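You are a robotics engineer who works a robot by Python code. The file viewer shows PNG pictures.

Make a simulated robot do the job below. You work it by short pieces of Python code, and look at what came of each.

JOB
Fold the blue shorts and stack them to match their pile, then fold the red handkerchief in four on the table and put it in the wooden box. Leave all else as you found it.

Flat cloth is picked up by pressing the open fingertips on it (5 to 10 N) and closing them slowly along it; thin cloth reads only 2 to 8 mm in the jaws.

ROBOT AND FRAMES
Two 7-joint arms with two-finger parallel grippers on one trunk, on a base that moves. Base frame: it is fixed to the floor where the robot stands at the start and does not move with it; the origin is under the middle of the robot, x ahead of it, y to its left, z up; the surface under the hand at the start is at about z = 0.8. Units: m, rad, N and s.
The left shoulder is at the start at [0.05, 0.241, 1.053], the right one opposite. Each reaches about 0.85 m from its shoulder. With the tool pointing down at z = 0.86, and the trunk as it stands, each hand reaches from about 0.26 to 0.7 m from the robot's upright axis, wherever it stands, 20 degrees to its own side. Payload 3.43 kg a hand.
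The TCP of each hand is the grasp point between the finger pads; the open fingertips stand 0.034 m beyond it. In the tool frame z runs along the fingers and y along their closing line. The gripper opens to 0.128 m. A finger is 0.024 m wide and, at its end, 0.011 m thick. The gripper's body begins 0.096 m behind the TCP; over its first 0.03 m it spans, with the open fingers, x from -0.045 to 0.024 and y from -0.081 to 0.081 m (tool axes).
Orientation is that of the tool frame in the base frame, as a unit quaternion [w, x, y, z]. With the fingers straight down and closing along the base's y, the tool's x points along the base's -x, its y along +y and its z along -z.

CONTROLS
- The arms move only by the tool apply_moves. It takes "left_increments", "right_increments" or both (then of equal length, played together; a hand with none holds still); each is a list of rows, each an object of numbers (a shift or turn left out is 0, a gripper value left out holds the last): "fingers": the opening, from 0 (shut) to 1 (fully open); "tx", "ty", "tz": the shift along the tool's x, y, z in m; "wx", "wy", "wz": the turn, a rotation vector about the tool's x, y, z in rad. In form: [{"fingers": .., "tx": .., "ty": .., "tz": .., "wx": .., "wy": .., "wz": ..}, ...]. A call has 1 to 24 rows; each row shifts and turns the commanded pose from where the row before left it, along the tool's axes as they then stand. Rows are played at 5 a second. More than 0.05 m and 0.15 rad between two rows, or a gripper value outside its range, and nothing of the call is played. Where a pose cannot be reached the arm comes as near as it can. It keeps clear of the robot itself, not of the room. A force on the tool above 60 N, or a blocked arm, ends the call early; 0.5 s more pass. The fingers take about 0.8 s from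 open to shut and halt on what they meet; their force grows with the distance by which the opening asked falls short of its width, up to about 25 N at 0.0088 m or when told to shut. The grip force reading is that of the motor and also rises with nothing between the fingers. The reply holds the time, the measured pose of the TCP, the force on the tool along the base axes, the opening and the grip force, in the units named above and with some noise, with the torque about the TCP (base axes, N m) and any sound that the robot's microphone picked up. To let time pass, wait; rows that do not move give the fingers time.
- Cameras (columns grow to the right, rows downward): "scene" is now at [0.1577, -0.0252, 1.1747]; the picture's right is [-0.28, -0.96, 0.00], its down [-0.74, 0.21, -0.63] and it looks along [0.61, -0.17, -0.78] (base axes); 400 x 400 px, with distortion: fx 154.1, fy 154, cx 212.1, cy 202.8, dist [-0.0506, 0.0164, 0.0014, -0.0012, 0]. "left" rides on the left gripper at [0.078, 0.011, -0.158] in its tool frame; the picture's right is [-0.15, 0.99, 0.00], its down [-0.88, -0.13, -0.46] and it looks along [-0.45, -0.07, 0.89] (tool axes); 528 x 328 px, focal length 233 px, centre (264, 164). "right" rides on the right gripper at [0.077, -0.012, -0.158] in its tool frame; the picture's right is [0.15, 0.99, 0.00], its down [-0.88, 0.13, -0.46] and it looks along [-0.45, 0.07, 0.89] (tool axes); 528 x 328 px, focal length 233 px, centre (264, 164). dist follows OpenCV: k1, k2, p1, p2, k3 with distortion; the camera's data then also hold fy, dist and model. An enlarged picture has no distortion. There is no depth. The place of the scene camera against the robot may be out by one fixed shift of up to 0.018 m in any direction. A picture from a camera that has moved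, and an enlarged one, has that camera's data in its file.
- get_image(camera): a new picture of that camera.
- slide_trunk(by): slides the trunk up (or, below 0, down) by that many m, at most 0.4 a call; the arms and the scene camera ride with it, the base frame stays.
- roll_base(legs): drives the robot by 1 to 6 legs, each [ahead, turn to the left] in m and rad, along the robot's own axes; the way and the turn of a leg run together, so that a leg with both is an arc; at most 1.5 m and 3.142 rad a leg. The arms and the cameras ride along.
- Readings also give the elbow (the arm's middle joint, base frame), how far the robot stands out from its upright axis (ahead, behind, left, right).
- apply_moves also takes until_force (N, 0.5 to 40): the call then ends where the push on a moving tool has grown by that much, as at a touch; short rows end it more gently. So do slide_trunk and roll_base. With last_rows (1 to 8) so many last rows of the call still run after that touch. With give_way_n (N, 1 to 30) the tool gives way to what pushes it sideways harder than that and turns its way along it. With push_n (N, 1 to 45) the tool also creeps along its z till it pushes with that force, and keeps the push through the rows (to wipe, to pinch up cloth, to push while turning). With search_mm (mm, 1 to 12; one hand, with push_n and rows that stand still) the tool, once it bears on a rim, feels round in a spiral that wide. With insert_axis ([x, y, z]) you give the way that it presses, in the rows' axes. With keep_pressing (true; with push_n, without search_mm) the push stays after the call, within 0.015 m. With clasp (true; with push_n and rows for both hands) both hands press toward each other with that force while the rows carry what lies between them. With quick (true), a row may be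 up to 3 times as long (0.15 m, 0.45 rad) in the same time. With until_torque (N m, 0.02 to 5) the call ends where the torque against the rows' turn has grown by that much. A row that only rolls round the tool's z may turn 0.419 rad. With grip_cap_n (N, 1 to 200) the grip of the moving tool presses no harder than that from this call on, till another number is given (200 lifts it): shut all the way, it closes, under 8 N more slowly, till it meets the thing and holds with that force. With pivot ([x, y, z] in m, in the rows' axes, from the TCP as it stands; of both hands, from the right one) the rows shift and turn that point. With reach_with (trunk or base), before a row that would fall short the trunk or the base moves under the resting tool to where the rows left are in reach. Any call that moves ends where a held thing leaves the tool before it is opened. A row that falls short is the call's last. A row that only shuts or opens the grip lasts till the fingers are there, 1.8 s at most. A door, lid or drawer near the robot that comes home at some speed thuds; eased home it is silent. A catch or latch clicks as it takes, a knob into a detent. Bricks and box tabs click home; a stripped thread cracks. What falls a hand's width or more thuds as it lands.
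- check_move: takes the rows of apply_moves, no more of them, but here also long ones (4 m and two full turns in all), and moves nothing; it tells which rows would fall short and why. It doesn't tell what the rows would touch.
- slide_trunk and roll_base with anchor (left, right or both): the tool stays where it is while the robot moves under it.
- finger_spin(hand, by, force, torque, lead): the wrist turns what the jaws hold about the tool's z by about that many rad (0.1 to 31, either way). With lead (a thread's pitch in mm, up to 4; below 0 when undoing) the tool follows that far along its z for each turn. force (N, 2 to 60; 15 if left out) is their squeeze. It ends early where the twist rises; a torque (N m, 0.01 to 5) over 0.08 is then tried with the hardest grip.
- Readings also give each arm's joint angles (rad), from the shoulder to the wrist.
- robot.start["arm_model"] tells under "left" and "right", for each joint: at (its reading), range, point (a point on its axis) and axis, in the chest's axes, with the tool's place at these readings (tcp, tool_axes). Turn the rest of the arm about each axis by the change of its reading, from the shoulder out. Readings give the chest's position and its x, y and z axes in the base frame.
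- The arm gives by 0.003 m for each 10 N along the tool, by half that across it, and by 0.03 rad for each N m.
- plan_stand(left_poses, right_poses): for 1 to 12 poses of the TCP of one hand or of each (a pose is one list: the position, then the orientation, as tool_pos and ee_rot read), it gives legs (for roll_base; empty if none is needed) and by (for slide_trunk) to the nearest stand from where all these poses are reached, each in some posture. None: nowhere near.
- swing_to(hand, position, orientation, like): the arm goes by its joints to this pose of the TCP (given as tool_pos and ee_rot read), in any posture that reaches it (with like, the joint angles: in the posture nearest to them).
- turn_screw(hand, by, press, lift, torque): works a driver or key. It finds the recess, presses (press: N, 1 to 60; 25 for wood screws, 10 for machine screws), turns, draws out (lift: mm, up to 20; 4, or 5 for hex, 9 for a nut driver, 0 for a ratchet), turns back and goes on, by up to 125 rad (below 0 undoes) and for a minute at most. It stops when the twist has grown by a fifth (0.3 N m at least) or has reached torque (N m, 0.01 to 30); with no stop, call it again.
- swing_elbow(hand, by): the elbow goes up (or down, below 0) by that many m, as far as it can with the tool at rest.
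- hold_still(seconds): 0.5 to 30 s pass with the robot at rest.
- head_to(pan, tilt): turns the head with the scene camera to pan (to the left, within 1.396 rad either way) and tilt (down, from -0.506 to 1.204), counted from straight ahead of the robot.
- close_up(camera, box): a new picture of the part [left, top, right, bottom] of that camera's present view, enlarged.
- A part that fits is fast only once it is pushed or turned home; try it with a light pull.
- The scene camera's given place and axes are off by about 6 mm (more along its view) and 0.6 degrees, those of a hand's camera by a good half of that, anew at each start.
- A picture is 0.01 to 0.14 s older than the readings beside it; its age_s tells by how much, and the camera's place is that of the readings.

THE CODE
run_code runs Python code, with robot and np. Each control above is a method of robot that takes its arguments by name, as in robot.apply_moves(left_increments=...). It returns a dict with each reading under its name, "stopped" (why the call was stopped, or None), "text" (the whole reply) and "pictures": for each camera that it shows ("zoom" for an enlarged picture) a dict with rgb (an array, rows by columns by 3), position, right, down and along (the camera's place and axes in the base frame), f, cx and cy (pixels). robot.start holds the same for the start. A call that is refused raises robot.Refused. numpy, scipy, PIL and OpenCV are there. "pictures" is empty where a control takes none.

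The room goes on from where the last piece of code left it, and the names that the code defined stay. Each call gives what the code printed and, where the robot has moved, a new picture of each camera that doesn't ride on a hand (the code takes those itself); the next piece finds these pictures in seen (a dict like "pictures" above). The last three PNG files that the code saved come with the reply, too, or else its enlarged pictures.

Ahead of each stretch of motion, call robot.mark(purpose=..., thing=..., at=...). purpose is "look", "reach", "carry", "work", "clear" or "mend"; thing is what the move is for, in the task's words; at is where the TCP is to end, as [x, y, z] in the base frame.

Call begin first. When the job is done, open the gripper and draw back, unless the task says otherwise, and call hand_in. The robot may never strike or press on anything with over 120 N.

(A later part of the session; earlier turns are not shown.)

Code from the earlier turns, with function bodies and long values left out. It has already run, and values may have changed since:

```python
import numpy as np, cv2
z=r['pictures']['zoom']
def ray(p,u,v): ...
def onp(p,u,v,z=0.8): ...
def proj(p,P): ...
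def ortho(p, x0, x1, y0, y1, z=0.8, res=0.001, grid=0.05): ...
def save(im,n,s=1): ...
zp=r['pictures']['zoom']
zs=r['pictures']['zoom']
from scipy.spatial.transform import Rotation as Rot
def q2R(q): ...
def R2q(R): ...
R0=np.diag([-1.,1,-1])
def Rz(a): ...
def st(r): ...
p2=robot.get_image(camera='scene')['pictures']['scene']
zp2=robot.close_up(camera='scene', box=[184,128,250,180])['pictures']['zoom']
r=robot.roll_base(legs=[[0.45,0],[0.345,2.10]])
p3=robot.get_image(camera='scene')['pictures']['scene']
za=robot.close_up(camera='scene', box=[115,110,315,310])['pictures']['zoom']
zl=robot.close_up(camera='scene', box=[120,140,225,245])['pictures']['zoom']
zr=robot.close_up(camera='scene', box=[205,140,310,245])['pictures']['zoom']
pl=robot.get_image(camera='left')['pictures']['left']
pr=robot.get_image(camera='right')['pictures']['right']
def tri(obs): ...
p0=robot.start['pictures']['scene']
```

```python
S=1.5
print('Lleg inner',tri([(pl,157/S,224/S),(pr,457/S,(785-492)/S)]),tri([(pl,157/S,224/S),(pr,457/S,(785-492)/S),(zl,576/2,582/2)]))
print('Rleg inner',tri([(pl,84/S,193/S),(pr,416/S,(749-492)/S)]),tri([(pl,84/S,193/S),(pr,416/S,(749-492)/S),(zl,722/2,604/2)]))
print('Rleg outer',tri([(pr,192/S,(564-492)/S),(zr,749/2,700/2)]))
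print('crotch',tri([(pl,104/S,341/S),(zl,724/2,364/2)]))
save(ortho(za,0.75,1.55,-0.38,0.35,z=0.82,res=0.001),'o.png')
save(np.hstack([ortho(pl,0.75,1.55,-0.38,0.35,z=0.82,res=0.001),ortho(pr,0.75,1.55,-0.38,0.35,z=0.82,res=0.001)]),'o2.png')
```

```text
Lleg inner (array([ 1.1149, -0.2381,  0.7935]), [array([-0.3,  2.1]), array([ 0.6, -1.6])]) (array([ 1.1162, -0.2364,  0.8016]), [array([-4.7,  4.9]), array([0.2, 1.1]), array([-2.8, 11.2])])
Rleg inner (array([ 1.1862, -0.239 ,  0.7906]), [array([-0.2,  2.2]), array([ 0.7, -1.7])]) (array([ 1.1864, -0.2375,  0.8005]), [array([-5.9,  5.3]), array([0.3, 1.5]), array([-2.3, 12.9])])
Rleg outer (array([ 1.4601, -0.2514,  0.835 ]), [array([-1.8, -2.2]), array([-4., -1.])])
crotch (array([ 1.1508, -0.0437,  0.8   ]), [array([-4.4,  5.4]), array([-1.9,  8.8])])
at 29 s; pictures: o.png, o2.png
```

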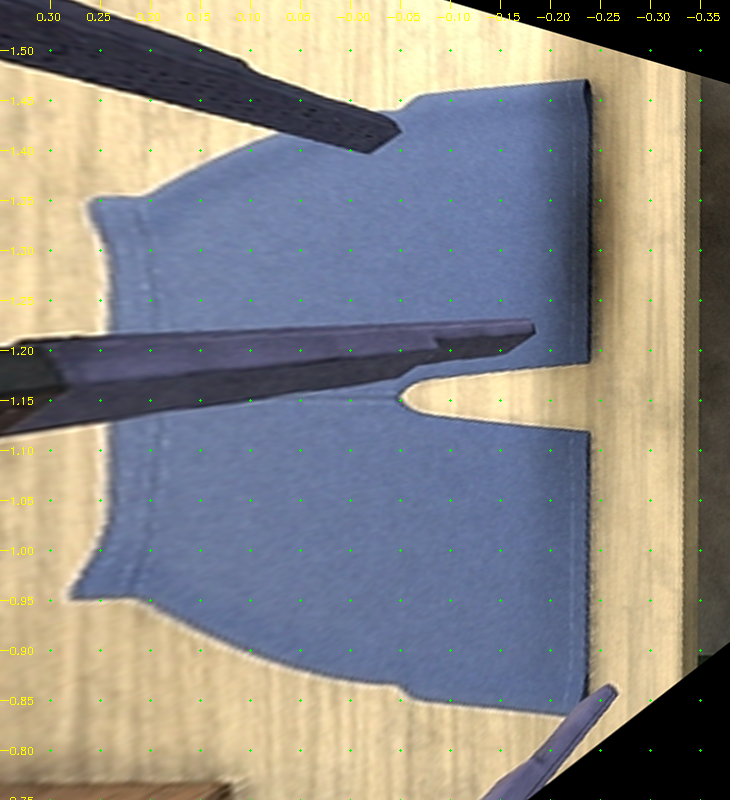

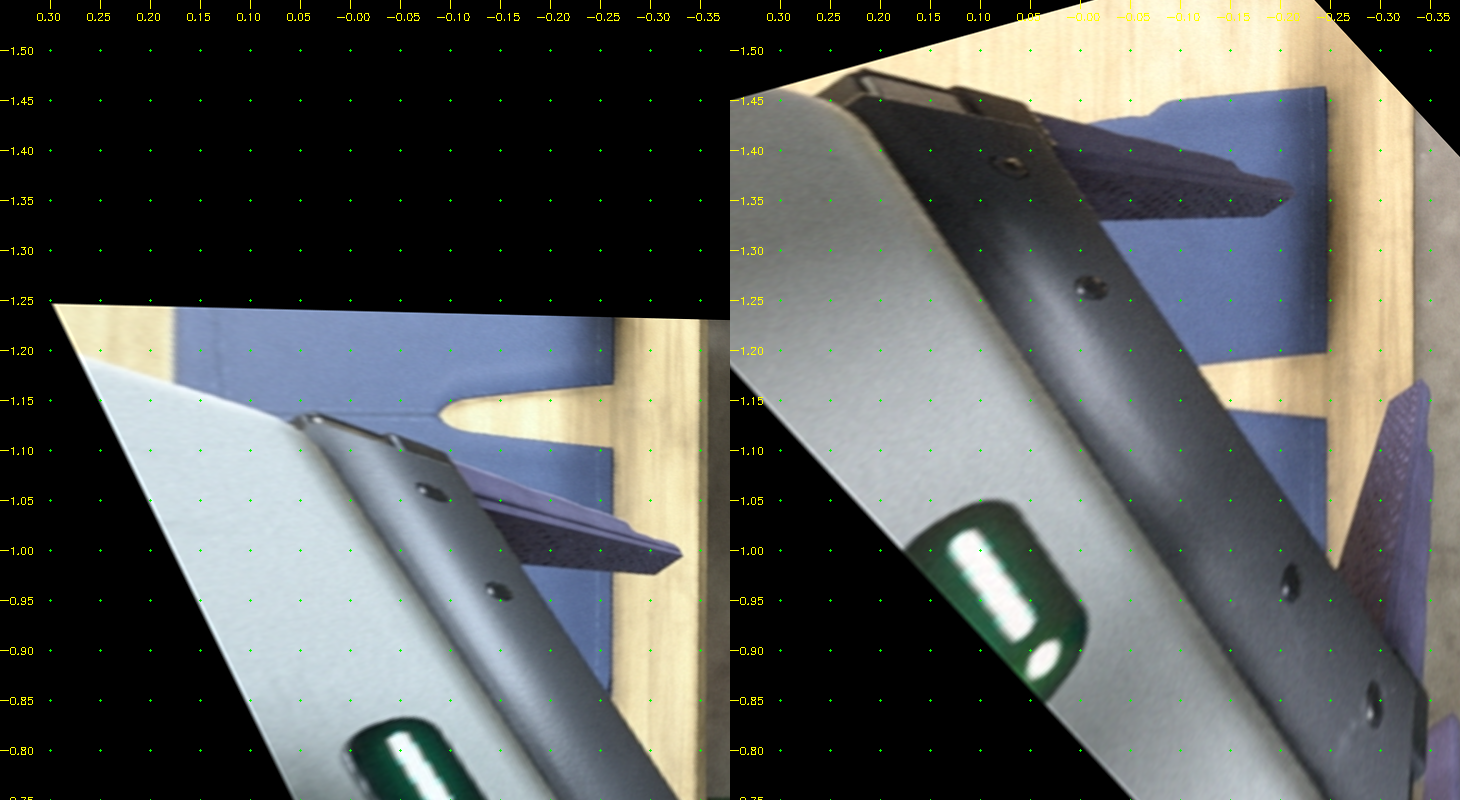

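```python
cur=r
def tips(r,h):
    P=np.array(r[h+'_tool_pos']); R=q2R(r[h+'_ee_rot']); w=r[h+'_grip_width']/2
    return {(sx,sy,o):P+R@np.array([sx*0.012,sy*(w+o*0.011),0.034]) for sx in(-1,1) for sy in(-1,1) for o in (0,1)}
def overlay(p,pts,s=2,col=(255,0,0)):
    im=cv2.resize(np.ascontiguousarray(p['rgb']),None,fx=s,fy=s,interpolation=cv2.INTER_CUBIC)
    for uv in proj(p,np.array(pts)):
        cv2.circle(im,(int(round((uv[0]+.5)*s-.5)),int(round((uv[1]+.5)*s-.5))),2,col,-1)
    return im
z_a=robot.close_up(camera='scene', box=[215,150,295,230])['pictures']['zoom']
z_b=robot.close_up(camera='scene', box=[30,150,140,260])['pictures']['zoom']
T=list(tips(cur,'right').values())+list(tips(cur,'left').values())
save(np.hstack([overlay(z_a,T),overlay(z_b,T)]),'a.png')
save(np.vstack([overlay(pl,list(tips(cur,'left').values()),2),overlay(pr,list(tips(cur,'right').values()),2)]),'b.png')
for h,p in (('right',z_a),('left',z_b)):
    for k,v in tips(cur,h).items(): print(h,k,proj(p,v)[0]*2)
for h,p in (('right',pr),('left',pl)):
    for k,v in tips(cur,h).items(): print(h,k,proj(p,v)[0]*2)
```

```text
right (-1, -1, 0) [532.7104 451.4815]
right (-1, -1, 1) [567.4693 441.2979]
right (-1, 1, 0) [ 80.0687 584.0951]
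right (-1, 1, 1) [ 36.4239 596.8821]
right (1, -1, 0) [597.2497 506.4669]
right (1, -1, 1) [633.0281 495.3291]
right (1, 1, 0) [128.7581 652.3091]
right (1, 1, 1) [ 83.3306 666.4507]
left (-1, -1, 0) [668.5688 445.2866]
left (-1, -1, 1) [701.58   437.2462]
left (-1, 1, 0) [238.8643 549.9471]
left (-1, 1, 1) [197.4485 560.0345]
left (1, -1, 0) [666.6559 489.1209]
left (1, -1, 1) [701.1791 480.329 ]
left (1, 1, 0) [214.8231 604.1873]
left (1, 1, 1) [171.0331 615.3391]
right (-1, -1, 0) [382.7431 294.8546]
right (-1, -1, 1) [357.7553 291.53  ]
right (-1, 1, 0) [660.9432 331.8691]
right (-1, 1, 1) [683.8569 334.9177]
right (1, -1, 0) [383.0007 243.0733]
right (1, -1, 1) [356.6326 239.373 ]
right (1, 1, 0) [675.8812 284.1744]
right (1, 1, 1) [699.948  287.5518]
left (-1, -1, 0) [397.5319 330.3759]
left (-1, -1, 1) [374.6823 333.438 ]
left (-1, 1, 0) [675.0852 293.1806]
left (-1, 1, 1) [700.0268 289.8381]
left (1, -1, 0) [382.7276 282.7297]
left (1, -1, 1) [358.7349 286.122 ]
left (1, 1, 0) [674.8505 241.4272]
left (1, 1, 1) [701.1634 237.7069]
at 29 s; pictures: a.png, b.png
```

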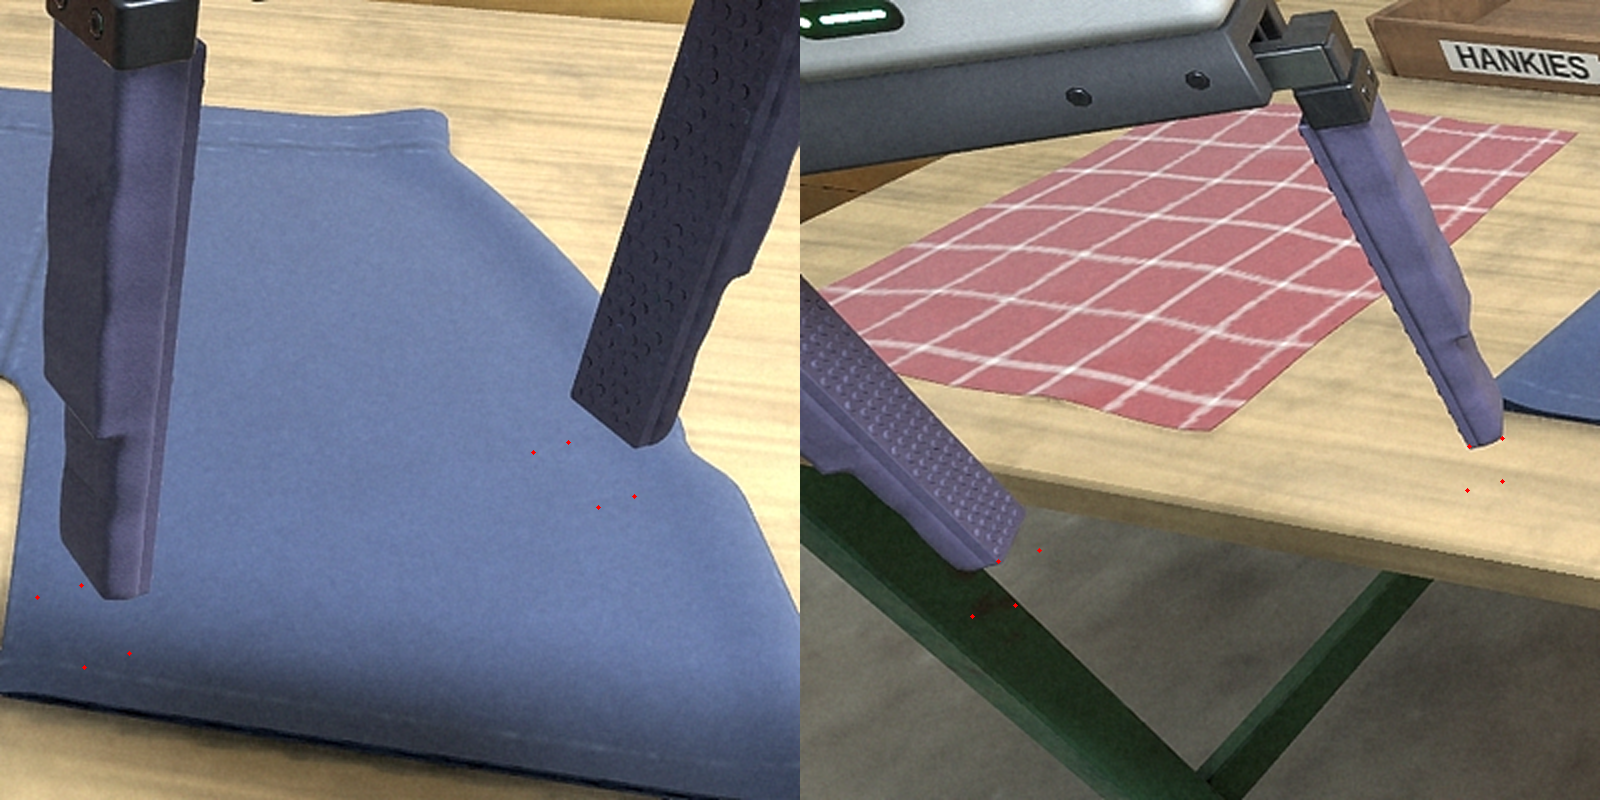

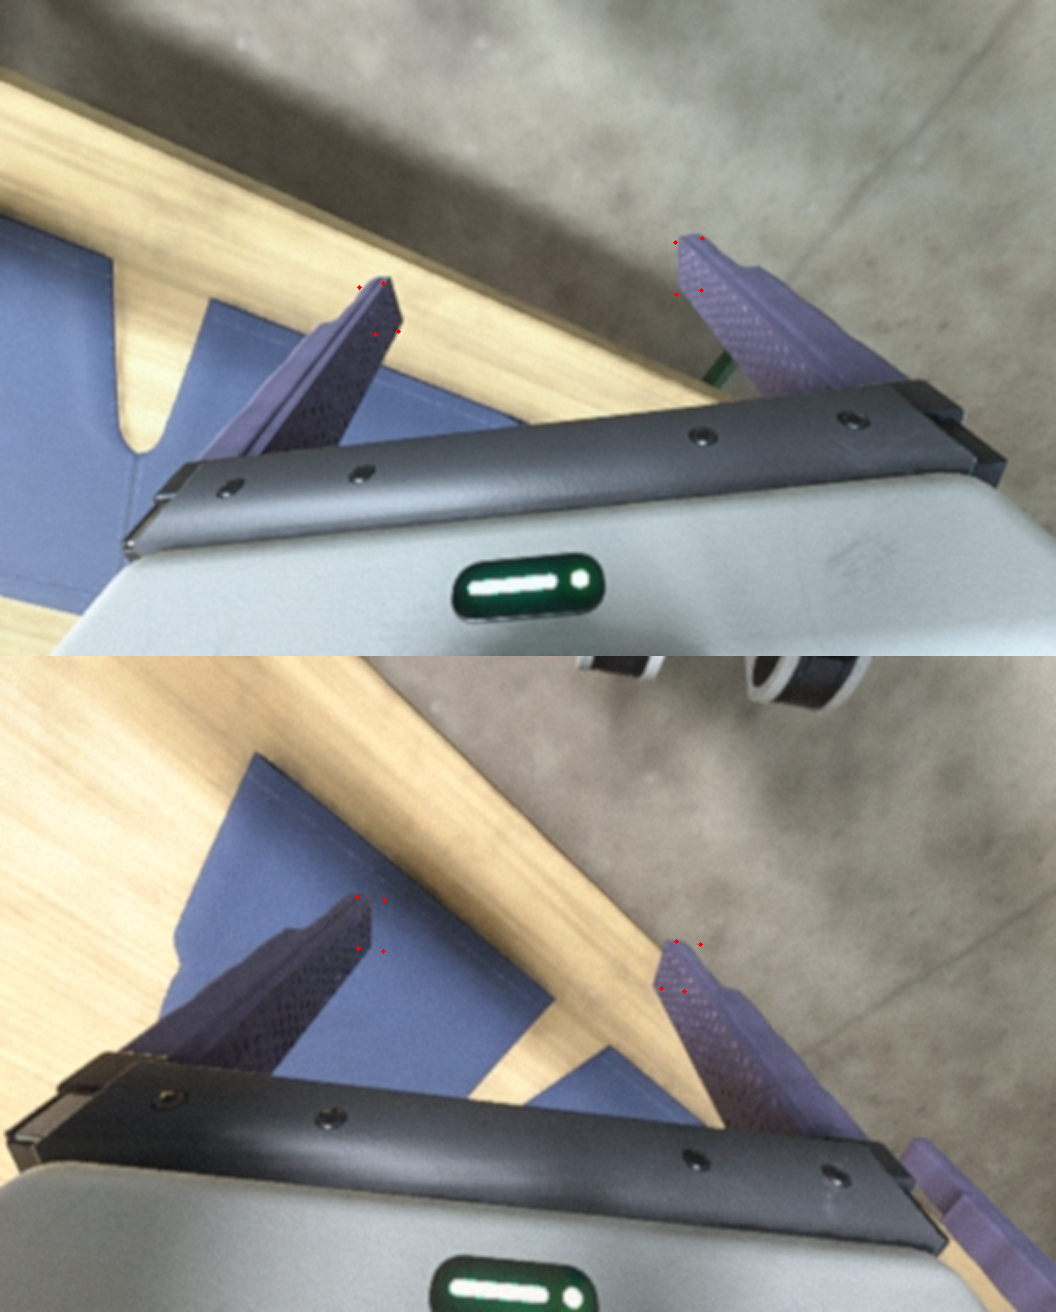

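```python
from scipy.optimize import least_squares
CAL={'scene':np.zeros(9),'left':np.zeros(6),'right':np.zeros(6)}
def fix(p,cam,c=None):
    c=CAL[cam] if c is None else c
    A=np.stack([p['right'],p['down'],p['along']],1)
    q=dict(p); pos=np.array(p['position'])+A@c[:3]
    if cam=='scene': pos=pos+Rz(p['hd'])@c[6:9]
    B=A@Rot.from_rotvec(c[3:6]).as_matrix()
    q.update(position=pos,right=B[:,0],down=B[:,1],along=B[:,2]); return q
for p_ in (z_a,z_b,zl,zr,za,p3): p_['hd']=2.171
for p_ in (p0,zs,zp,z): p_['hd']=0.0
for p_ in (p2,zp2): p_['hd']=0.033
tr,tl=tips(cur,'right'),tips(cur,'left')
h2=lambda u,v:((u+.5)/2-.5,(v+.5)/2-.5)
known=[(z_a,'scene',tr[(-1,-1,0)],h2(571,398),2),(z_a,'scene',tr[(1,-1,0)],h2(638,448),2),(z_a,'scene',tr[(1,1,0)],h2(150,594),2),
(z_b,'scene',tl[(-1,1,0)],h2(224,510),2),(z_b,'scene',tl[(1,1,0)],h2(200,561),2),(z_b,'scene',tl[(1,-1,0)],h2(671,449),2),
(pl,'left',tl[(-1,-1,0)],h2(402,322),1),(pl,'left',tl[(1,-1,0)],h2(390,277),1),(pl,'left',tl[(-1,1,0)],h2(680,287),1),(pl,'left',tl[(1,1,0)],h2(679,237),1),
(pr,'right',tr[(-1,-1,0)],h2(371,289),1),(pr,'right',tr[(1,-1,0)],h2(371,242),1),(pr,'right',tr[(-1,1,0)],h2(655,330),1),(pr,'right',tr[(1,1,0)],h2(667,284),1)]
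feat={'Li':[(pl,'left',h2(210,298),1),(pr,'right',h2(610,1046-656),1),(zl,'scene',h2(576,582),1.5),(zs,'scene',h2(666,388),3)],
'Ri':[(pl,'left',h2(112,259),1),(pr,'right',h2(555,998-656),1),(zl,'scene',h2(722,604),1.5),(zs,'scene',h2(645,358),3)],
'Ro':[(pr,'right',h2(256,752-656),1),(zr,'scene',h2(749,700),1.5),(zs,'scene',h2(592,267),3)],
'Cr':[(pl,'left',h2(138,454),1.5),(zl,'scene',h2(724,364),1.5),(zs,'scene',h2(458,393),3)]}
names=list(feat)
def res(x):
    c={'scene':x[:9],'left':x[9:15],'right':x[15:21]}
    out=[x[:3]/[.004,.004,.007],x[3:6]/.008,x[6:9]/.01,x[9:12]/.003,x[12:15]/.005,x[15:18]/.003,x[18:21]/.005]
    for p,cam,P,uv,s in known: out.append((proj(fix(p,cam,c[cam]),P)[0]-uv)/s)
    for i,n in enumerate(names):
        for p,cam,uv,s in feat[n]: out.append((proj(fix(p,cam,c[cam]),x[21+3*i:24+3*i])[0]-uv)/s)
    return np.concatenate(out)
x0=np.r_[np.zeros(21),[1.12,-.24,.8,1.19,-.24,.8,1.47,-.24,.8,1.15,-.05,.8]]
sol=least_squares(res,x0); x=sol.x
print(x[:9],x[9:15],x[15:21]); print(dict(zip(names,x[21:].reshape(-1,3)))); print(np.round(sol.fun,1))
CAL={'scene':x[:9],'left':x[9:15],'right':x[15:21]}
save(ortho(fix(za,'scene'),0.75,1.55,-0.38,0.35,z=0.805,res=0.001),'o.png')
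save(ortho(fix(p0,'scene'),0.2,1.7,-0.4,0.5,z=0.80,res=0.0015),'o2.png')
```

```text
[-0.0004  0.0016  0.0032 -0.0069 -0.0042 -0.0026  0.0002  0.0028 -0.012 ] [-0.0016  0.0027 -0.0015 -0.002  -0.002  -0.0036] [ 0.0043  0.0009  0.0016 -0.0005  0.0003 -0.0017]
{'Li': array([ 1.1149, -0.2406,  0.7999]), 'Ri': array([ 1.184 , -0.2408,  0.7996]), 'Ro': array([ 1.465 , -0.2413,  0.8047]), 'Cr': array([ 1.1486, -0.0538,  0.7999])}
[-0.1  0.4  0.5 -0.9 -0.5 -0.3  0.   0.3 -1.2 -0.5  0.9 -0.5 -0.4 -0.4
 -0.7  1.4  0.3  0.5 -0.1  0.1 -0.3 -0.4 -0.8 -0.3  0.3  1.3 -0.2  0.6
 -0.3  0.2  0.5 -1.7  0.2  0.7  0.9 -0.5 -0.5 -0.4  0.3  0.2 -0.6  0.7
  1.7  0.6 -0.9 -1.   0.2  0.4 -0.9 -0.2  0.3 -0.2 -0.3 -0.4  0.2 -0.1
 -0.2 -0.2  0.3  0.2  0.8  0.3  0.7  0.6  0.4 -0.4 -0.3 -0.6  0.   0.3
 -0.2  0.2 -0.4  0.2 -0.5  0.5  0.4]
at 29 s; pictures: o.png, o2.png
```

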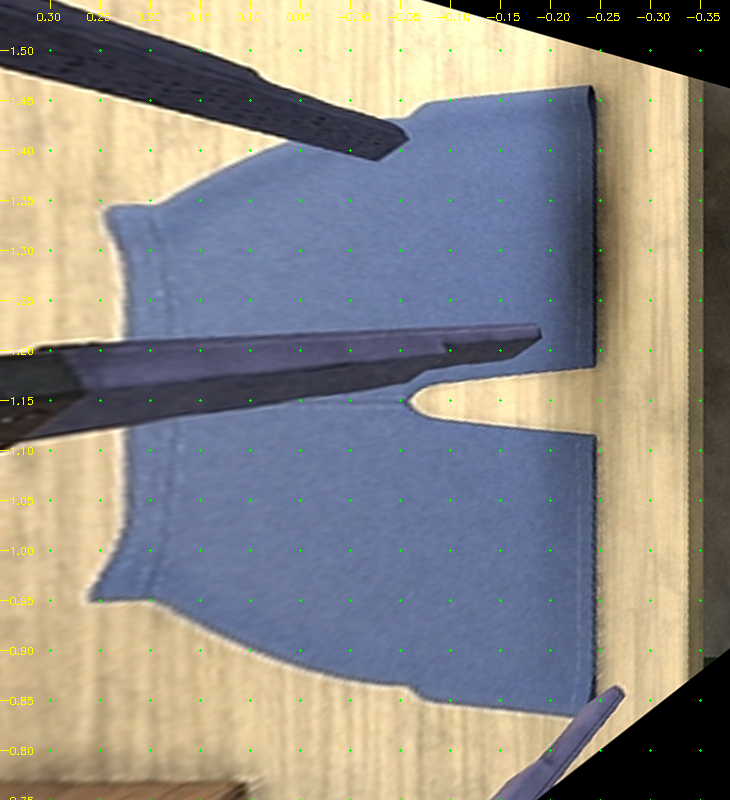

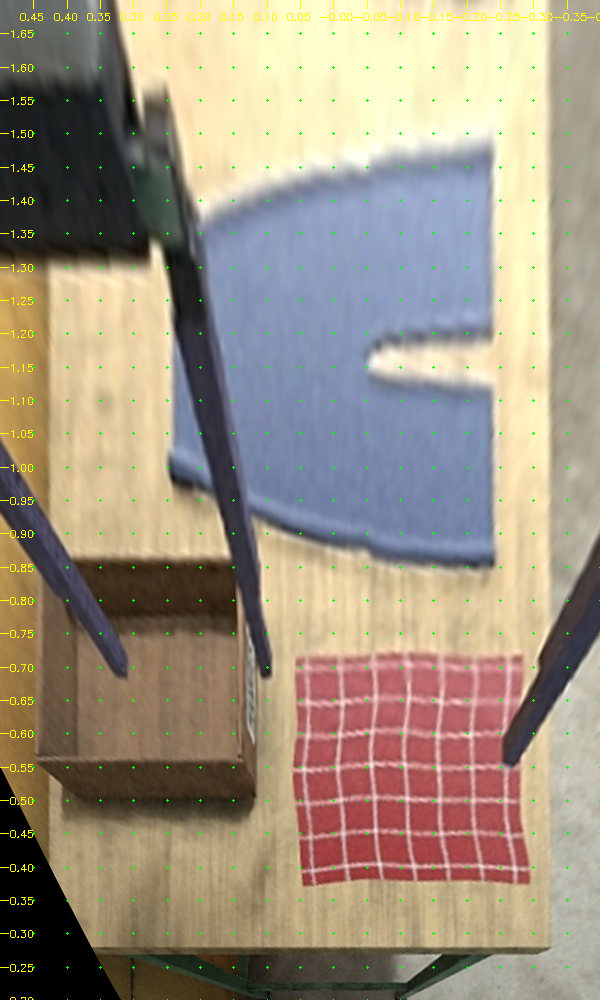

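```python
AM=robot.start['arm_model']
def fk(h,q):
    m=AM[h]; R=np.eye(3); t=np.zeros(3); pts=[]; axs=[]
    for i in range(7):
        a=np.array(m['axis'][i]); a=a/np.linalg.norm(a); pt=np.array(m['point'][i])
        pts.append(R@pt+t); axs.append(R@a)
        Ri=Rot.from_rotvec(a*(q[i]-m['at'][i])).as_matrix()
        t=R@(pt-Ri@pt)+t; R=R@Ri
    return R@np.array(m['tcp'])+t, R@np.array(m['tool_axes']).T, np.array(pts), np.array(axs)
def ik(h,P,R,q0,base,cz=1.0535,it=80):
    B=Rz(base[2]); Pl=B.T@(np.array(P)-[base[0],base[1],cz]); Rl=B.T@R
    rg=np.array(AM[h]['range']); q=np.array(q0,float)
    for k in range(it):
        p,Rc,pts,ax=fk(h,q)
        e=np.r_[Pl-p,0.3*Rot.from_matrix(Rl@Rc.T).as_rotvec()]
        if np.linalg.norm(e)<2e-4: break
        J=np.vstack([np.cross(ax,p-pts).T,0.3*ax.T])
        w=np.clip(np.minimum(q-rg[:,0],rg[:,1]-q)/0.3,0.15,1)
        Jw=J*w
        dq=w*(Jw.T@np.linalg.solve(Jw@Jw.T+3e-4*np.eye(6),e))
        dq*=min(1,0.25/np.abs(dq).max())
        q=np.clip(q+dq,rg[:,0]+0.02,rg[:,1]-0.02)
    p,Rc,pts,ax=fk(h,q)
    return q,np.linalg.norm(e),(B@pts.T).T+[base[0],base[1],cz]
def ori(yaw,fwd=0,side=0):
    # yaw: heading (deg) the hand faces; fwd: fingers lean toward that heading; side: fingers lean to the hand's left
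    return Rz(np.radians(yaw))@Rot.from_euler('x',side,degrees=True).as_matrix()@Rot.from_euler('y',-fwd,degrees=True).as_matrix()@R0
print(ori(90,30)[:,2],ori(90,0,30)[:,2])
for pp,hd,b in ((p0,0,(0,0)),(p3,2.171,(1.3091,-0.7487))):
    print(Rz(hd).T@(pp['position']-[b[0],b[1],0]))
f3=fix(p3,'scene')
for zz in (1.1,1.05,1.0,0.9,0.8,0.6,0.4,0.2):
    print(zz,[ (Rz(2.171).T@(onp(f3,u,v,zz)-[1.3091,-0.7487,0]))[:2] for u,v in ((392,357),(295,366),(236,398),(243,347))], [onp(fix(p0,'scene'),u,v,zz)[:2] for u,v in ((399,270),(250,315),(100,368))])
```

```text
[ 0.     0.5   -0.866] [-0.5    0.    -0.866]
[ 0.1577 -0.0252  1.1747]
[ 0.1641 -0.0416  1.1928]
1.1 [array([ 0.1455, -0.1009]), array([ 0.1567, -0.0668]), array([ 0.1588, -0.0443]), array([ 0.1681, -0.0525])] [array([ 0.1544, -0.094 ]), array([ 0.1577, -0.0343]), array([0.1579, 0.0095])]
1.05 [array([ 0.1324, -0.1409]), array([ 0.1509, -0.0848]), array([ 0.1543, -0.0477]), array([ 0.1697, -0.0612])] [array([ 0.1507, -0.1546]), array([ 0.1567, -0.0444]), array([0.1571, 0.0363])]
1.0 [array([ 0.1193, -0.1809]), array([ 0.145 , -0.1027]), array([ 0.1498, -0.0512]), array([ 0.1712, -0.07  ])] [array([ 0.1469, -0.2152]), array([ 0.1557, -0.0546]), array([0.1563, 0.0631])]
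0.9 [array([ 0.0931, -0.2609]), array([ 0.1333, -0.1387]), array([ 0.1408, -0.058 ]), array([ 0.1742, -0.0874])] [array([ 0.1395, -0.3364]), array([ 0.1538, -0.0749]), array([0.1548, 0.1166])]
0.8 [array([ 0.0669, -0.341 ]), array([ 0.1216, -0.1746]), array([ 0.1318, -0.0649]), array([ 0.1772, -0.1049])] [array([ 0.132 , -0.4576]), array([ 0.1518, -0.0953]), array([0.1532, 0.1702])]
0.6 [array([ 0.0144, -0.501 ]), array([ 0.0982, -0.2465]), array([ 0.1137, -0.0787]), array([ 0.1832, -0.1399])] [array([ 0.1171, -0.7001]), array([ 0.1479, -0.1359]), array([0.1501, 0.2774])]
0.4 [array([-0.038, -0.661]), array([ 0.0748, -0.3184]), array([ 0.0957, -0.0925]), array([ 0.1892, -0.1748])] [array([ 0.1022, -0.9425]), array([ 0.1441, -0.1766]), array([0.147 , 0.3846])]
0.2 [array([-0.0904, -0.821 ]), array([ 0.0513, -0.3903]), array([ 0.0777, -0.1062]), array([ 0.1952, -0.2098])] [array([ 0.0873, -1.185 ]), array([ 0.1402, -0.2173]), array([0.1439, 0.4917])]
at 29 s; pictures: none, as the robot has not moved
```

```python
from scipy.spatial.transform import Slerp
from scipy.interpolate import PchipInterpolator
TIP=0.034
def pose(h,r=None):
    r=r or cur
    R=q2R(r[h+'_ee_rot']); return np.array(r[h+'_tool_pos'])+TIP*R[:,2], R
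def tcp(T,R): return np.array(T)-TIP*R[:,2]
def mkrows(h,poses,fing=None,start=None):
    T,R=start or pose(h); P=tcp(T,R); rows=[]
    for i,(T2,R2) in enumerate(poses):
        P2=tcp(T2,R2); d=R.T@(P2-P); w=Rot.from_matrix(R.T@R2).as_rotvec()
        row=dict(tx=float(d[0]),ty=float(d[1]),tz=float(d[2]),wx=float(w[0]),wy=float(w[1]),wz=float(w[2]))
        if fing is not None and fing[i] is not None: row['fingers']=float(np.clip(fing[i],0,1))
        rows.append(row); P,R=P2,R2
    return rows
def path(h,way,n,ts=None,ease=True,start=None):
    way=[start or pose(h)]+list(way)
    P=np.array([w[0] for w in way],float); Rs=Rot.from_matrix(np.array([w[1] for w in way]))
    if ts is None:
        d=np.linalg.norm(np.diff(P,axis=0),axis=1)+0.15*(Rs[:-1].inv()*Rs[1:]).magnitude()+1e-6
        ts=np.r_[0,np.cumsum(d)]/d.sum()
    s=np.arange(1,n+1)/n
    if ease: s=0.5*s+0.5*(3*s*s-2*s**3)
    s=np.clip(s,0,1); ts=np.array(ts,float); ts[-1]=1
    Pi=PchipInterpolator(ts,P)(s); Ri=Slerp(ts,Rs)(s).as_matrix()
    return list(zip(Pi,Ri))
def go(L=None,R=None,n=10,fl=None,fr=None,tl=None,tr=None,check=False,ease=True,**kw):
    global cur
    args={}
    for h,way,f,ts in (('left',L,fl,tl),('right',R,fr,tr)):
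        if way is None: continue
        ps=path(h,way,n,ts,ease)
        if f is not None and np.isscalar(f):
            f0=cur[h+'_grip_width']/0.128; f=list(np.linspace(f0,f,max(2,n//2)+1)[1:])+[f]*(n-max(2,n//2)); f=f[:n]
        args[h+'_increments']=mkrows(h,ps,f)
    if check:
        print(robot.check_move(**args)['text']); return
    cur=robot.apply_moves(**args,**kw); st(cur); return cur
def st(r):
    print('t',r.get('time'),'stopped',r['stopped'],'base',r.get('robot x, y, heading'))
    for h in ('left','right'):
        T,R=pose(h,r)
        print(' ',h,'tip',np.round(T,4),'z',np.round(R[:,2],2),'F',r[h+'_force'],'w',r[h+'_grip_width'],'gf',r[h+'_finger_force'],'elb',r[h+'_elbow'])
    extra=r['text'].split('time:')[0].strip()
    if extra: print('  >>',extra)
    for l in r['text'].split('\n'):
        if 'sound' in l or 'heard' in l: print('  >>',l)
def shot(cam,box=None):
    p=robot.close_up(camera=cam,box=box)['pictures']['zoom'] if box else robot.get_image(camera=cam)['pictures'][cam]
    p['hd']=cur['robot x, y, heading'][2]
    return fix(p,cam)
def trace(h,seq,q=None):
    q=np.array(cur[h+'_joint angles']) if q is None else q
    for T,R,b in seq:
        b=[b[0],b[1],np.radians(b[2])]
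        q,e,pts=ik(h,tcp(T,R),R,q,b)
        print(h,np.round(T,3),'hd',round(np.degrees(b[2])),'err %.4f'%e,'q',np.round(q,2),'elb',np.round(pts[3],2),'wr',np.round(pts[5],2))
    return q
b0=(1.188,-0.59,130); b1=(1.188,-0.59,100); b2=(1.188,-0.59,75)
trace('left',[((0.851,-0.21,0.80),ori(90),b0),((0.95,-0.21,0.93),ori(90),b0),((1.06,-0.21,1.0),ori(90),b0),((1.06,-0.21,1.0),ori(90),b1),((1.16,-0.21,1.03),ori(90),b1),((1.28,-0.20,0.93),ori(90),b1),((1.28,-0.20,0.93),ori(90),b2),((1.425,-0.21,0.815),ori(90),b2)])
trace('right',[((0.968,0.2,0.80),ori(100,30),b0),((1.05,0.2,0.88),ori(100,35),b0),((1.12,0.2,0.92),ori(100,42),b0),((1.12,0.2,0.92),ori(100,42),b1),((1.2,0.2,0.91),ori(95,38),b1),((1.303,0.2,0.82),ori(90,30),b1)])
```

```text
left [ 0.851 -0.21   0.8  ] hd 130 err 0.0000 q [ 1.67  0.17 -1.67  1.29  1.69 -1.52  0.42] elb [ 0.75 -0.49  1.08] wr [ 0.85 -0.21  1.07]
left [ 0.95 -0.21  0.93] hd 130 err 0.0000 q [ 1.89 -0.01 -1.51  1.25  1.86 -1.72  0.59] elb [ 0.8  -0.47  1.15] wr [ 0.95 -0.21  1.2 ]
left [ 1.06 -0.21  1.  ] hd 130 err 0.0001 q [ 2.05 -0.28 -1.41  1.04  1.97 -1.81  0.71] elb [ 0.89 -0.44  1.19] wr [ 1.06 -0.21  1.27]
left [ 1.06 -0.21  1.  ] hd 100 err 0.0001 q [ 2.01  0.37 -1.41  1.63  2.01 -1.84  1.18] elb [ 0.8  -0.34  1.18] wr [ 1.06 -0.21  1.27]
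left [ 1.16 -0.21  1.03] hd 100 err 0.0000 q [ 2.08  0.07 -1.4   1.37  2.05 -1.85  1.25] elb [ 0.89 -0.32  1.21] wr [ 1.16 -0.21  1.3 ]
left [ 1.28 -0.2   0.93] hd 100 err 0.0001 q [ 1.91 -0.28 -1.46  1.17  1.87 -1.71  1.31] elb [ 1.   -0.29  1.15] wr [ 1.28 -0.2   1.2 ]
left [ 1.28 -0.2   0.93] hd 75 err 0.0000 q [ 1.86  0.26 -1.45  1.65  1.87 -1.74  1.69] elb [ 0.99 -0.18  1.14] wr [ 1.28 -0.2   1.2 ]
left [ 1.425 -0.21   0.815] hd 75 err 0.0000 q [ 1.68 -0.2  -1.6   1.17  1.69 -1.56  1.63] elb [ 1.12 -0.21  1.08] wr [ 1.43 -0.21  1.08]
right [0.968 0.2   0.8  ] hd 130 err 0.0001 q [ 1.68  0.4  -1.98  0.77 -1.67  1.07 -2.16] elb [ 1.23 -0.11  1.08] wr [0.99 0.07 1.03]
right [1.05 0.2  0.88] hd 130 err 0.0000 q [ 1.93  0.73 -2.04  1.25 -1.79  1.13 -2.03] elb [ 1.34 -0.1   1.13] wr [1.08 0.05 1.1 ]
right [1.12 0.2  0.92] hd 130 err 0.0000 q [ 2.09  0.98 -2.1   1.55 -1.96  1.15 -1.96] elb [ 1.42 -0.11  1.14] wr [1.15 0.02 1.12]
right [1.12 0.2  0.92] hd 100 err 0.0000 q [ 1.79  0.02 -1.87  0.68 -1.69  0.99 -2.37] elb [ 1.35 -0.2   1.12] wr [1.15 0.02 1.12]
right [1.2  0.2  0.91] hd 100 err 0.0000 q [ 1.82  0.2  -1.89  0.83 -1.67  1.05 -2.34] elb [ 1.41 -0.2   1.12] wr [1.21 0.03 1.12]
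right [1.303 0.2   0.82 ] hd 100 err 0.0001 q [ 1.7   0.36 -1.9   0.82 -1.62  1.03 -2.43] elb [ 1.46 -0.19  1.09] wr [1.3  0.06 1.05]
at 29 s; pictures: none, as the robot has not moved
```

```python
robot.mark(purpose="reach", thing="blue shorts, left side seam", at=[0.968,0.185,0.87])
cur=robot.roll_base(legs=[[0.197,0.095]]); st(cur)
Lw=[((0.851,-0.21,0.845),ori(90))]; Rw=[((1.03,0.10,0.90),ori(108,22)),((0.968,0.2,0.85),ori(100,30))]
go(Lw,Rw,n=14,fl=0.05/0.128,fr=0.058/0.128,check=True)
```

```text
t 30.9 stopped None base [1.1915, -0.5943, 2.27]
  left tip [ 0.7723 -0.2883  0.9277] z [-0.  0. -1.] F [0.9, 0.4, -1.2] w 0.1279 gf 0.1 elb [0.709, -0.578, 1.148]
  right tip [ 1.1208 -0.1553  0.9609] z [ 0. -0. -1.] F [-1.5, -0.4, -1.2] w 0.1279 gf 0.0 elb [1.415, -0.123, 1.181]
every row is in reach
at 31 s; pictures: scene
```

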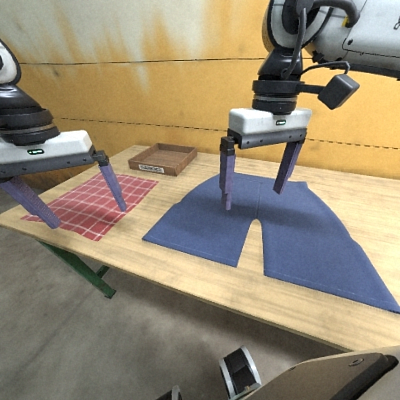

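```python
s_flat=shot('scene')
go(Lw,Rw,n=14,fl=0.05/0.128,fr=0.058/0.128)
pl=shot('left'); pr=shot('right'); ps=shot('scene')
save(np.vstack([pl['rgb'],pr['rgb']]),'h.png',1.5)
save(np.hstack([ortho(pl,0.75,1.0,-0.33,-0.08,z=0.802,res=0.0005),ortho(pr,0.85,1.1,0.05,0.30,z=0.805,res=0.0005)]),'o.png')
save(ortho(s_flat,0.75,1.55,-0.38,0.35,z=0.802,res=0.001),'o2.png')
```

```text
t 34.1 stopped None base [1.1911, -0.5938, 2.27]
  left tip [ 0.8509 -0.2097  0.8453] z [ 0. -0. -1.] F [0.2, 0.8, 0.0] w 0.0496 gf 0.1 elb [0.755, -0.494, 1.107]
  right tip [0.9668 0.2002 0.8504] z [-0.09  0.49 -0.87] F [1.1, -0.8, -0.2] w 0.058 gf 0.0 elb [1.232, -0.111, 1.099]
Traceback (most recent call last):
  File "code16", line 6, in <module>
    save(np.hstack([ortho(pl,0.75,1.0,-0.33,-0.08,z=0.802,res=0.0005),ortho(pr,0.85,1.1,0.05,0.30,z=0.805,res=0.0005)]),'o.png')
         ~~~~~~~~~^^^^^^^^^^^^^^^^^^^^^^^^^^^^^^^^^^^^^^^^^^^^^^^^^^^^^^^^^^^^^^^^^^^^^^^^^^^^^^^^^^^^^^^^^^^^^^^^^^^^^
ValueError: all the input array dimensions except for the concatenation axis must match exactly, but along dimension 0, the array at index 0 has size 500 and the array at index 1 has size 501
at 34 s; pictures: scene, h.png
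```

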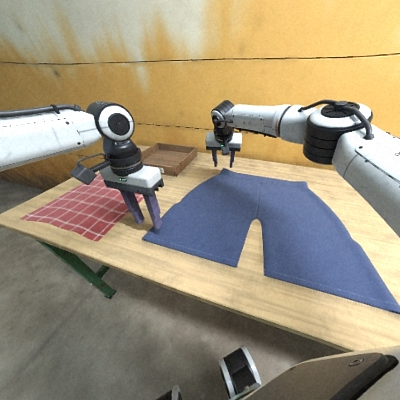

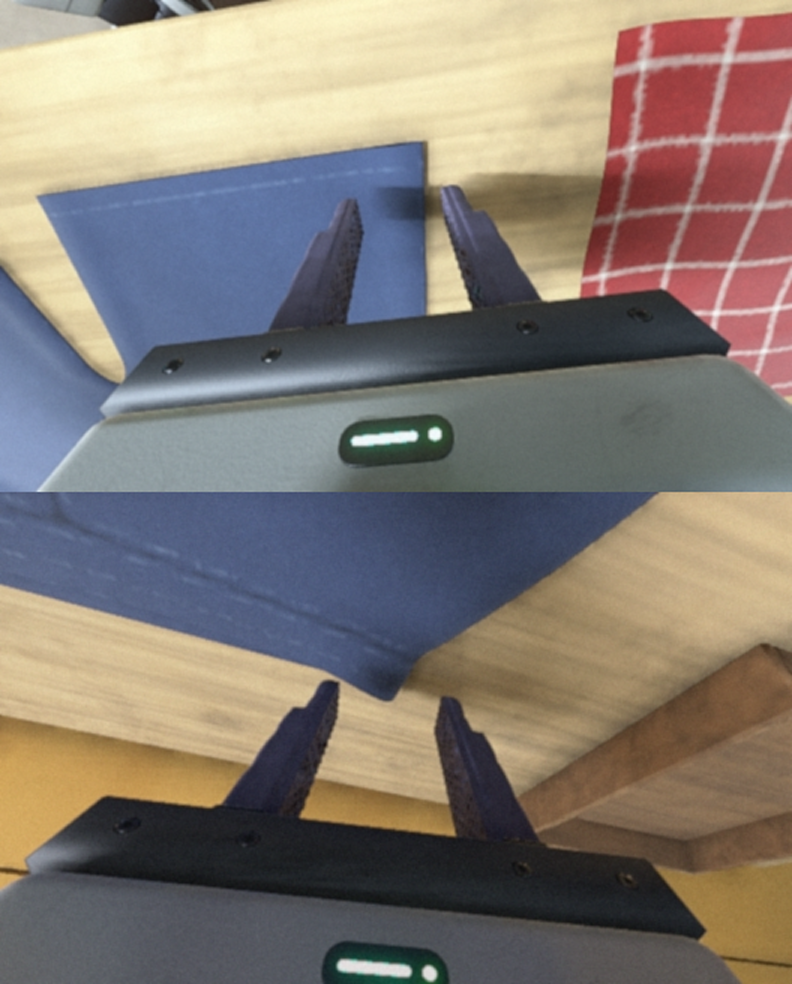

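```python
def hcat(ims):
    H=max(i.shape[0] for i in ims); return np.hstack([np.pad(i,((0,H-i.shape[0]),(0,4),(0,0))) for i in ims])
save(hcat([ortho(pl,0.75,1.0,-0.33,-0.08,z=0.802,res=0.0005),ortho(pr,0.85,1.1,0.05,0.30,z=0.805,res=0.0005)]),'o.png')
save(ortho(s_flat,0.75,1.55,-0.38,0.35,z=0.802,res=0.001),'o2.png')
zz=shot('scene',[200,145,266,195]); save(zz['rgb'],'z.png',2)
for zt in (0.797,0.805,0.815): print(zt,onp(pl,425/1.5,142/1.5,zt),onp(pl,38/1.5,196/1.5,zt),onp(pr,392/1.5,(700-492)/1.5,zt),onp(pr,418/1.5,(655-492)/1.5,zt))
```

```text
0.797 [ 0.8299 -0.2377  0.797 ] [ 1.1148 -0.2399  0.797 ] [0.9522 0.2569 0.797 ] [0.9497 0.2034 0.797 ]
0.805 [ 0.8302 -0.2393  0.805 ] [ 1.1058 -0.2414  0.805 ] [0.9544 0.2473 0.805 ] [0.9521 0.1963 0.805 ]
0.815 [ 0.8307 -0.2412  0.815 ] [ 1.0946 -0.2432  0.815 ] [0.9572 0.2354 0.815 ] [0.955  0.1873 0.815 ]
at 34 s; pictures: o.png, o2.png, z.png
```

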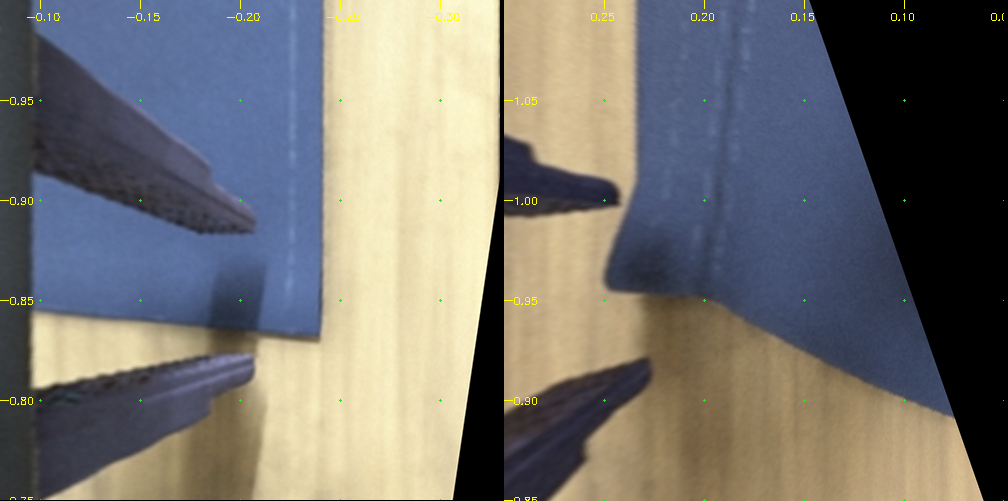

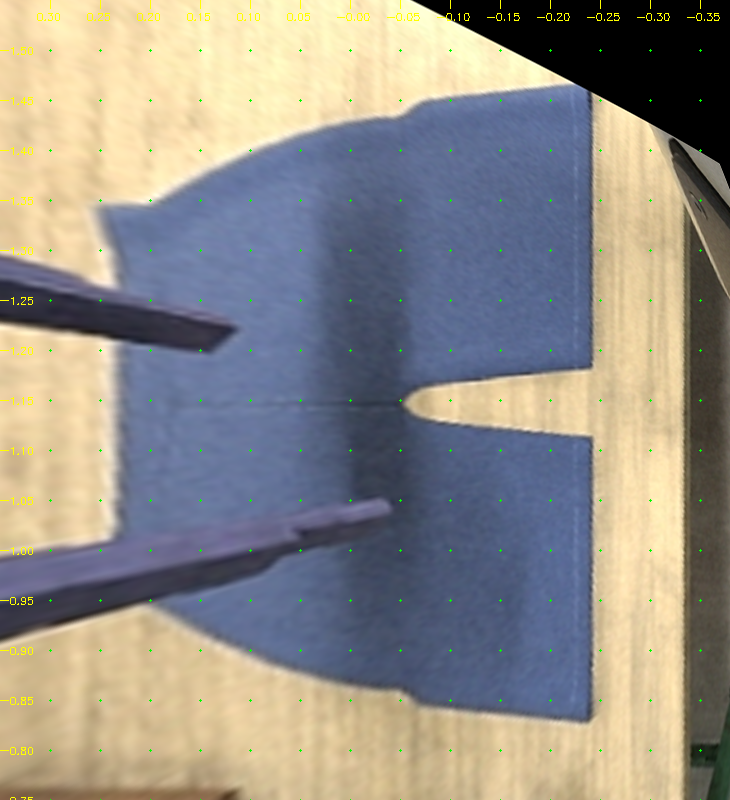

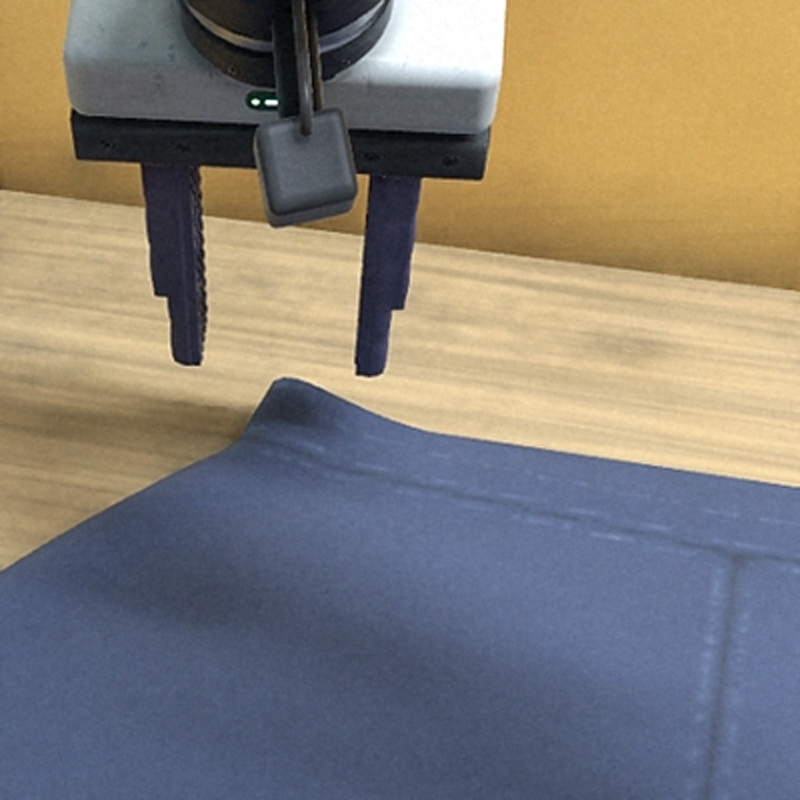

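```python
go([((0.848,-0.212,0.805),ori(90))],[((0.969,0.205,0.811),ori(100,30))],n=5)
cur=robot.apply_moves(left_increments=[{}]*5,right_increments=[{}]*5,push_n=7); st(cur)
pl=shot('left'); pr=shot('right')
save(np.vstack([pl['rgb'],pr['rgb']]),'h.png',1.5)
```

```text
t 35.6 stopped None base [1.1911, -0.5938, 2.27]
  left tip [ 0.8478 -0.2115  0.8051] z [-0.  0. -1.] F [-0.4, 1.9, -0.3] w 0.0496 gf 0.0 elb [0.749, -0.496, 1.085]
  right tip [0.9693 0.2049 0.8108] z [-0.09  0.49 -0.87] F [1.5, -1.6, 0.2] w 0.058 gf 0.1 elb [1.231, -0.109, 1.08]
t 36.7 stopped None base [1.1911, -0.5939, 2.27]
  left tip [ 0.848  -0.2113  0.8032] z [ 0.    0.01 -1.  ] F [-1.1, 1.8, 6.5] w 0.0496 gf 0.1 elb [0.748, -0.496, 1.083]
  right tip [0.9691 0.2073 0.8086] z [-0.08  0.49 -0.87] F [2.0, -3.0, 5.3] w 0.058 gf 0.1 elb [1.226, -0.11, 1.076]
at 37 s; pictures: scene, h.png
```

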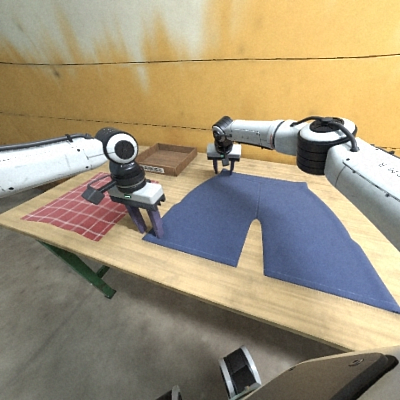

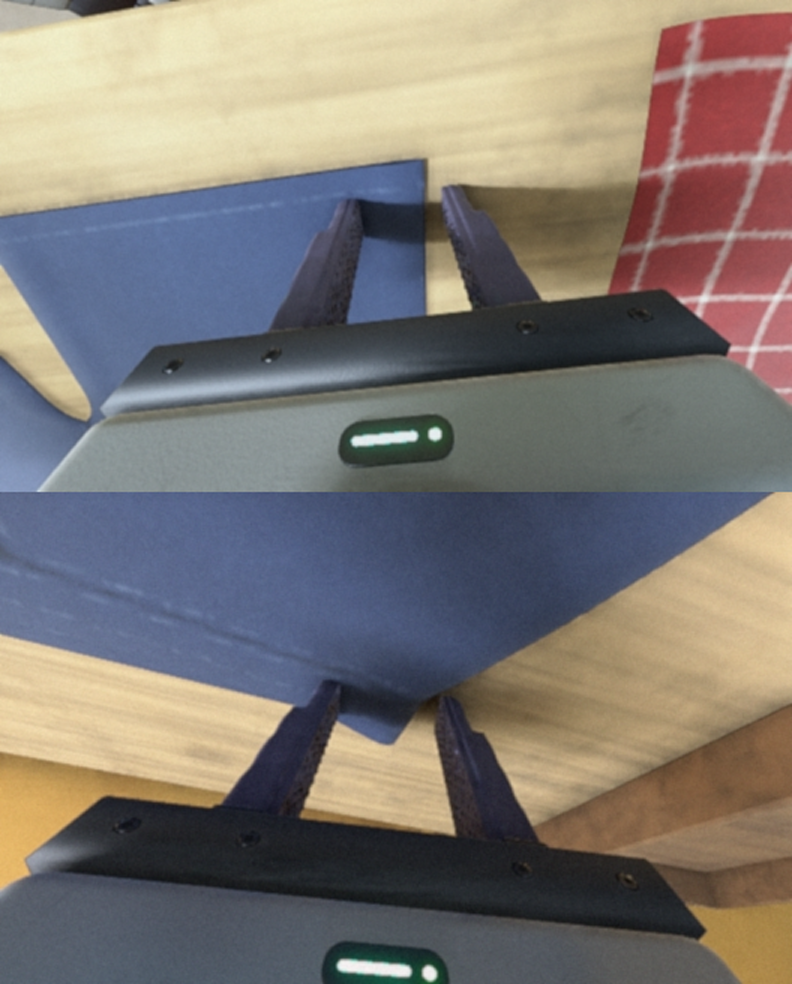

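```python
def pinch_rows(h,comp,n=8,wend=0.014):
    # comp: +1 keeps the +y finger still, -1 keeps the -y finger still, 0 symmetric
    w0=cur[h+'_grip_width']; ws=list(np.linspace(w0,wend,n)[1:])+[0.0]; rows=[]; wp=w0
    for w in ws:
        rows.append(dict(fingers=w/0.128,ty=comp*(wp-max(w,0.006))/2)); wp=max(w,0.006)
    return rows+[dict(fingers=0.0)]*3
robot.mark(purpose="reach", thing="blue shorts, left side seam", at=[0.995,0.19,0.838])
cur=robot.apply_moves(left_increments=pinch_rows('left',-1),right_increments=pinch_rows('right',-1),push_n=7); st(cur)
def hands(name='h.png'):
    global pl,pr
    pl=shot('left'); pr=shot('right'); save(np.vstack([pl['rgb'],pr['rgb']]),name,1.5)
hands()
```

```text
t 39.1 stopped None base [1.1911, -0.5938, 2.27]
  left tip [ 0.8686 -0.211   0.8035] z [-0.    0.01 -1.  ] F [-3.1, 2.8, 7.1] w 0.0064 gf 7.1 elb [0.755, -0.49, 1.084]
  right tip [0.9914 0.2124 0.8089] z [-0.09  0.5  -0.86] F [-0.8, -2.2, 7.2] w 0.0075 gf 10.5 elb [1.253, -0.101, 1.082]
at 39 s; pictures: scene, h.png
```

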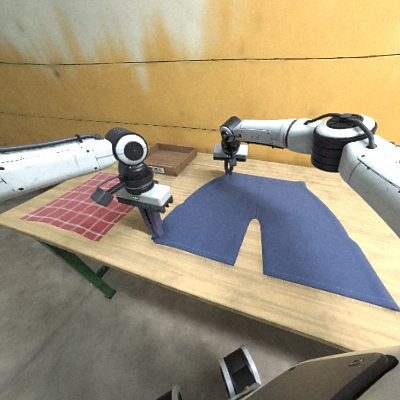

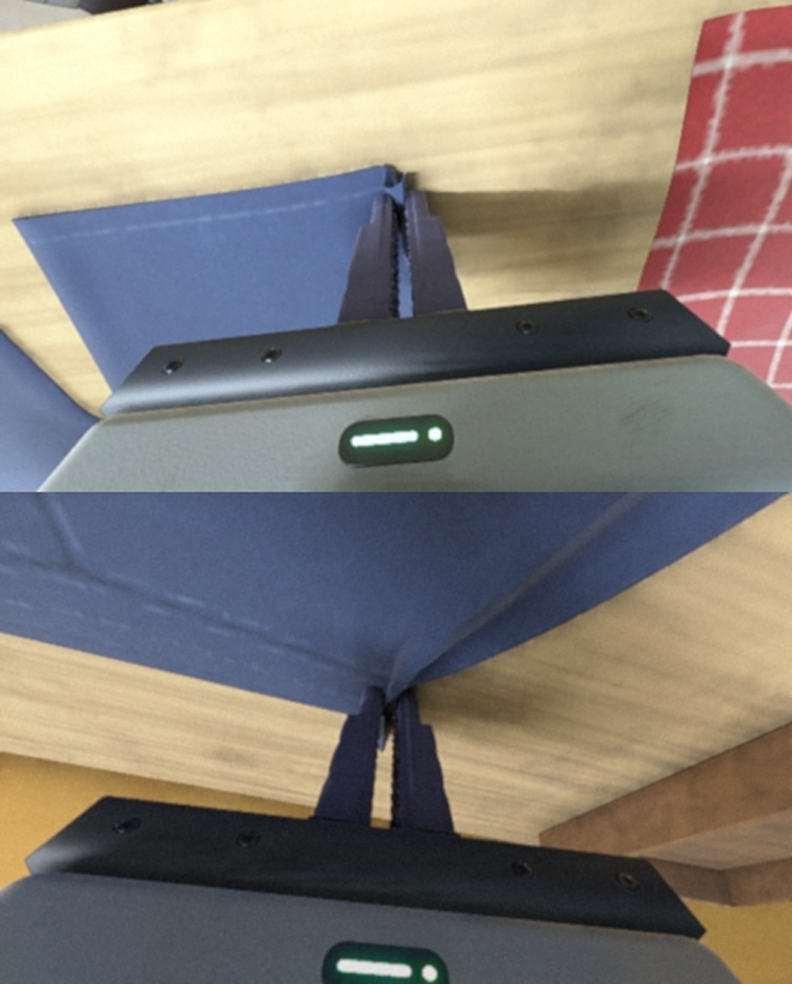

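```python
robot.mark(purpose="work", thing="blue shorts, fold left half over right", at=[1.11,0.185,0.95])
Lw=[((0.89,-0.211,0.85),ori(90)),((0.965,-0.211,0.935),ori(90)),((1.05,-0.211,1.0),ori(90))]
Rw=[((1.005,0.21,0.835),ori(100,31)),((1.05,0.208,0.885),ori(100,36)),((1.11,0.205,0.922),ori(100,42))]
go(Lw,Rw,n=14,tl=[0,.2,.62,1],tr=[0,.2,.62,1])
hands()
zz=shot('scene',[140,110,340,310]); save(zz['rgb'],'z.png',2)
```

```text
t 42.4 stopped None base [1.1911, -0.5938, 2.27]
  left tip [ 1.0508 -0.2107  0.9968] z [-0. -0. -1.] F [-0.5, 0.7, -1.6] w 0.0043 gf 2.5 elb [0.88, -0.444, 1.188]
  right tip [1.1119 0.2062 0.9175] z [-0.11  0.66 -0.75] F [1.2, -2.3, -0.3] w 0.0049 gf 25.3 elb [1.411, -0.104, 1.133]
at 43 s; pictures: scene, h.png, z.png
```

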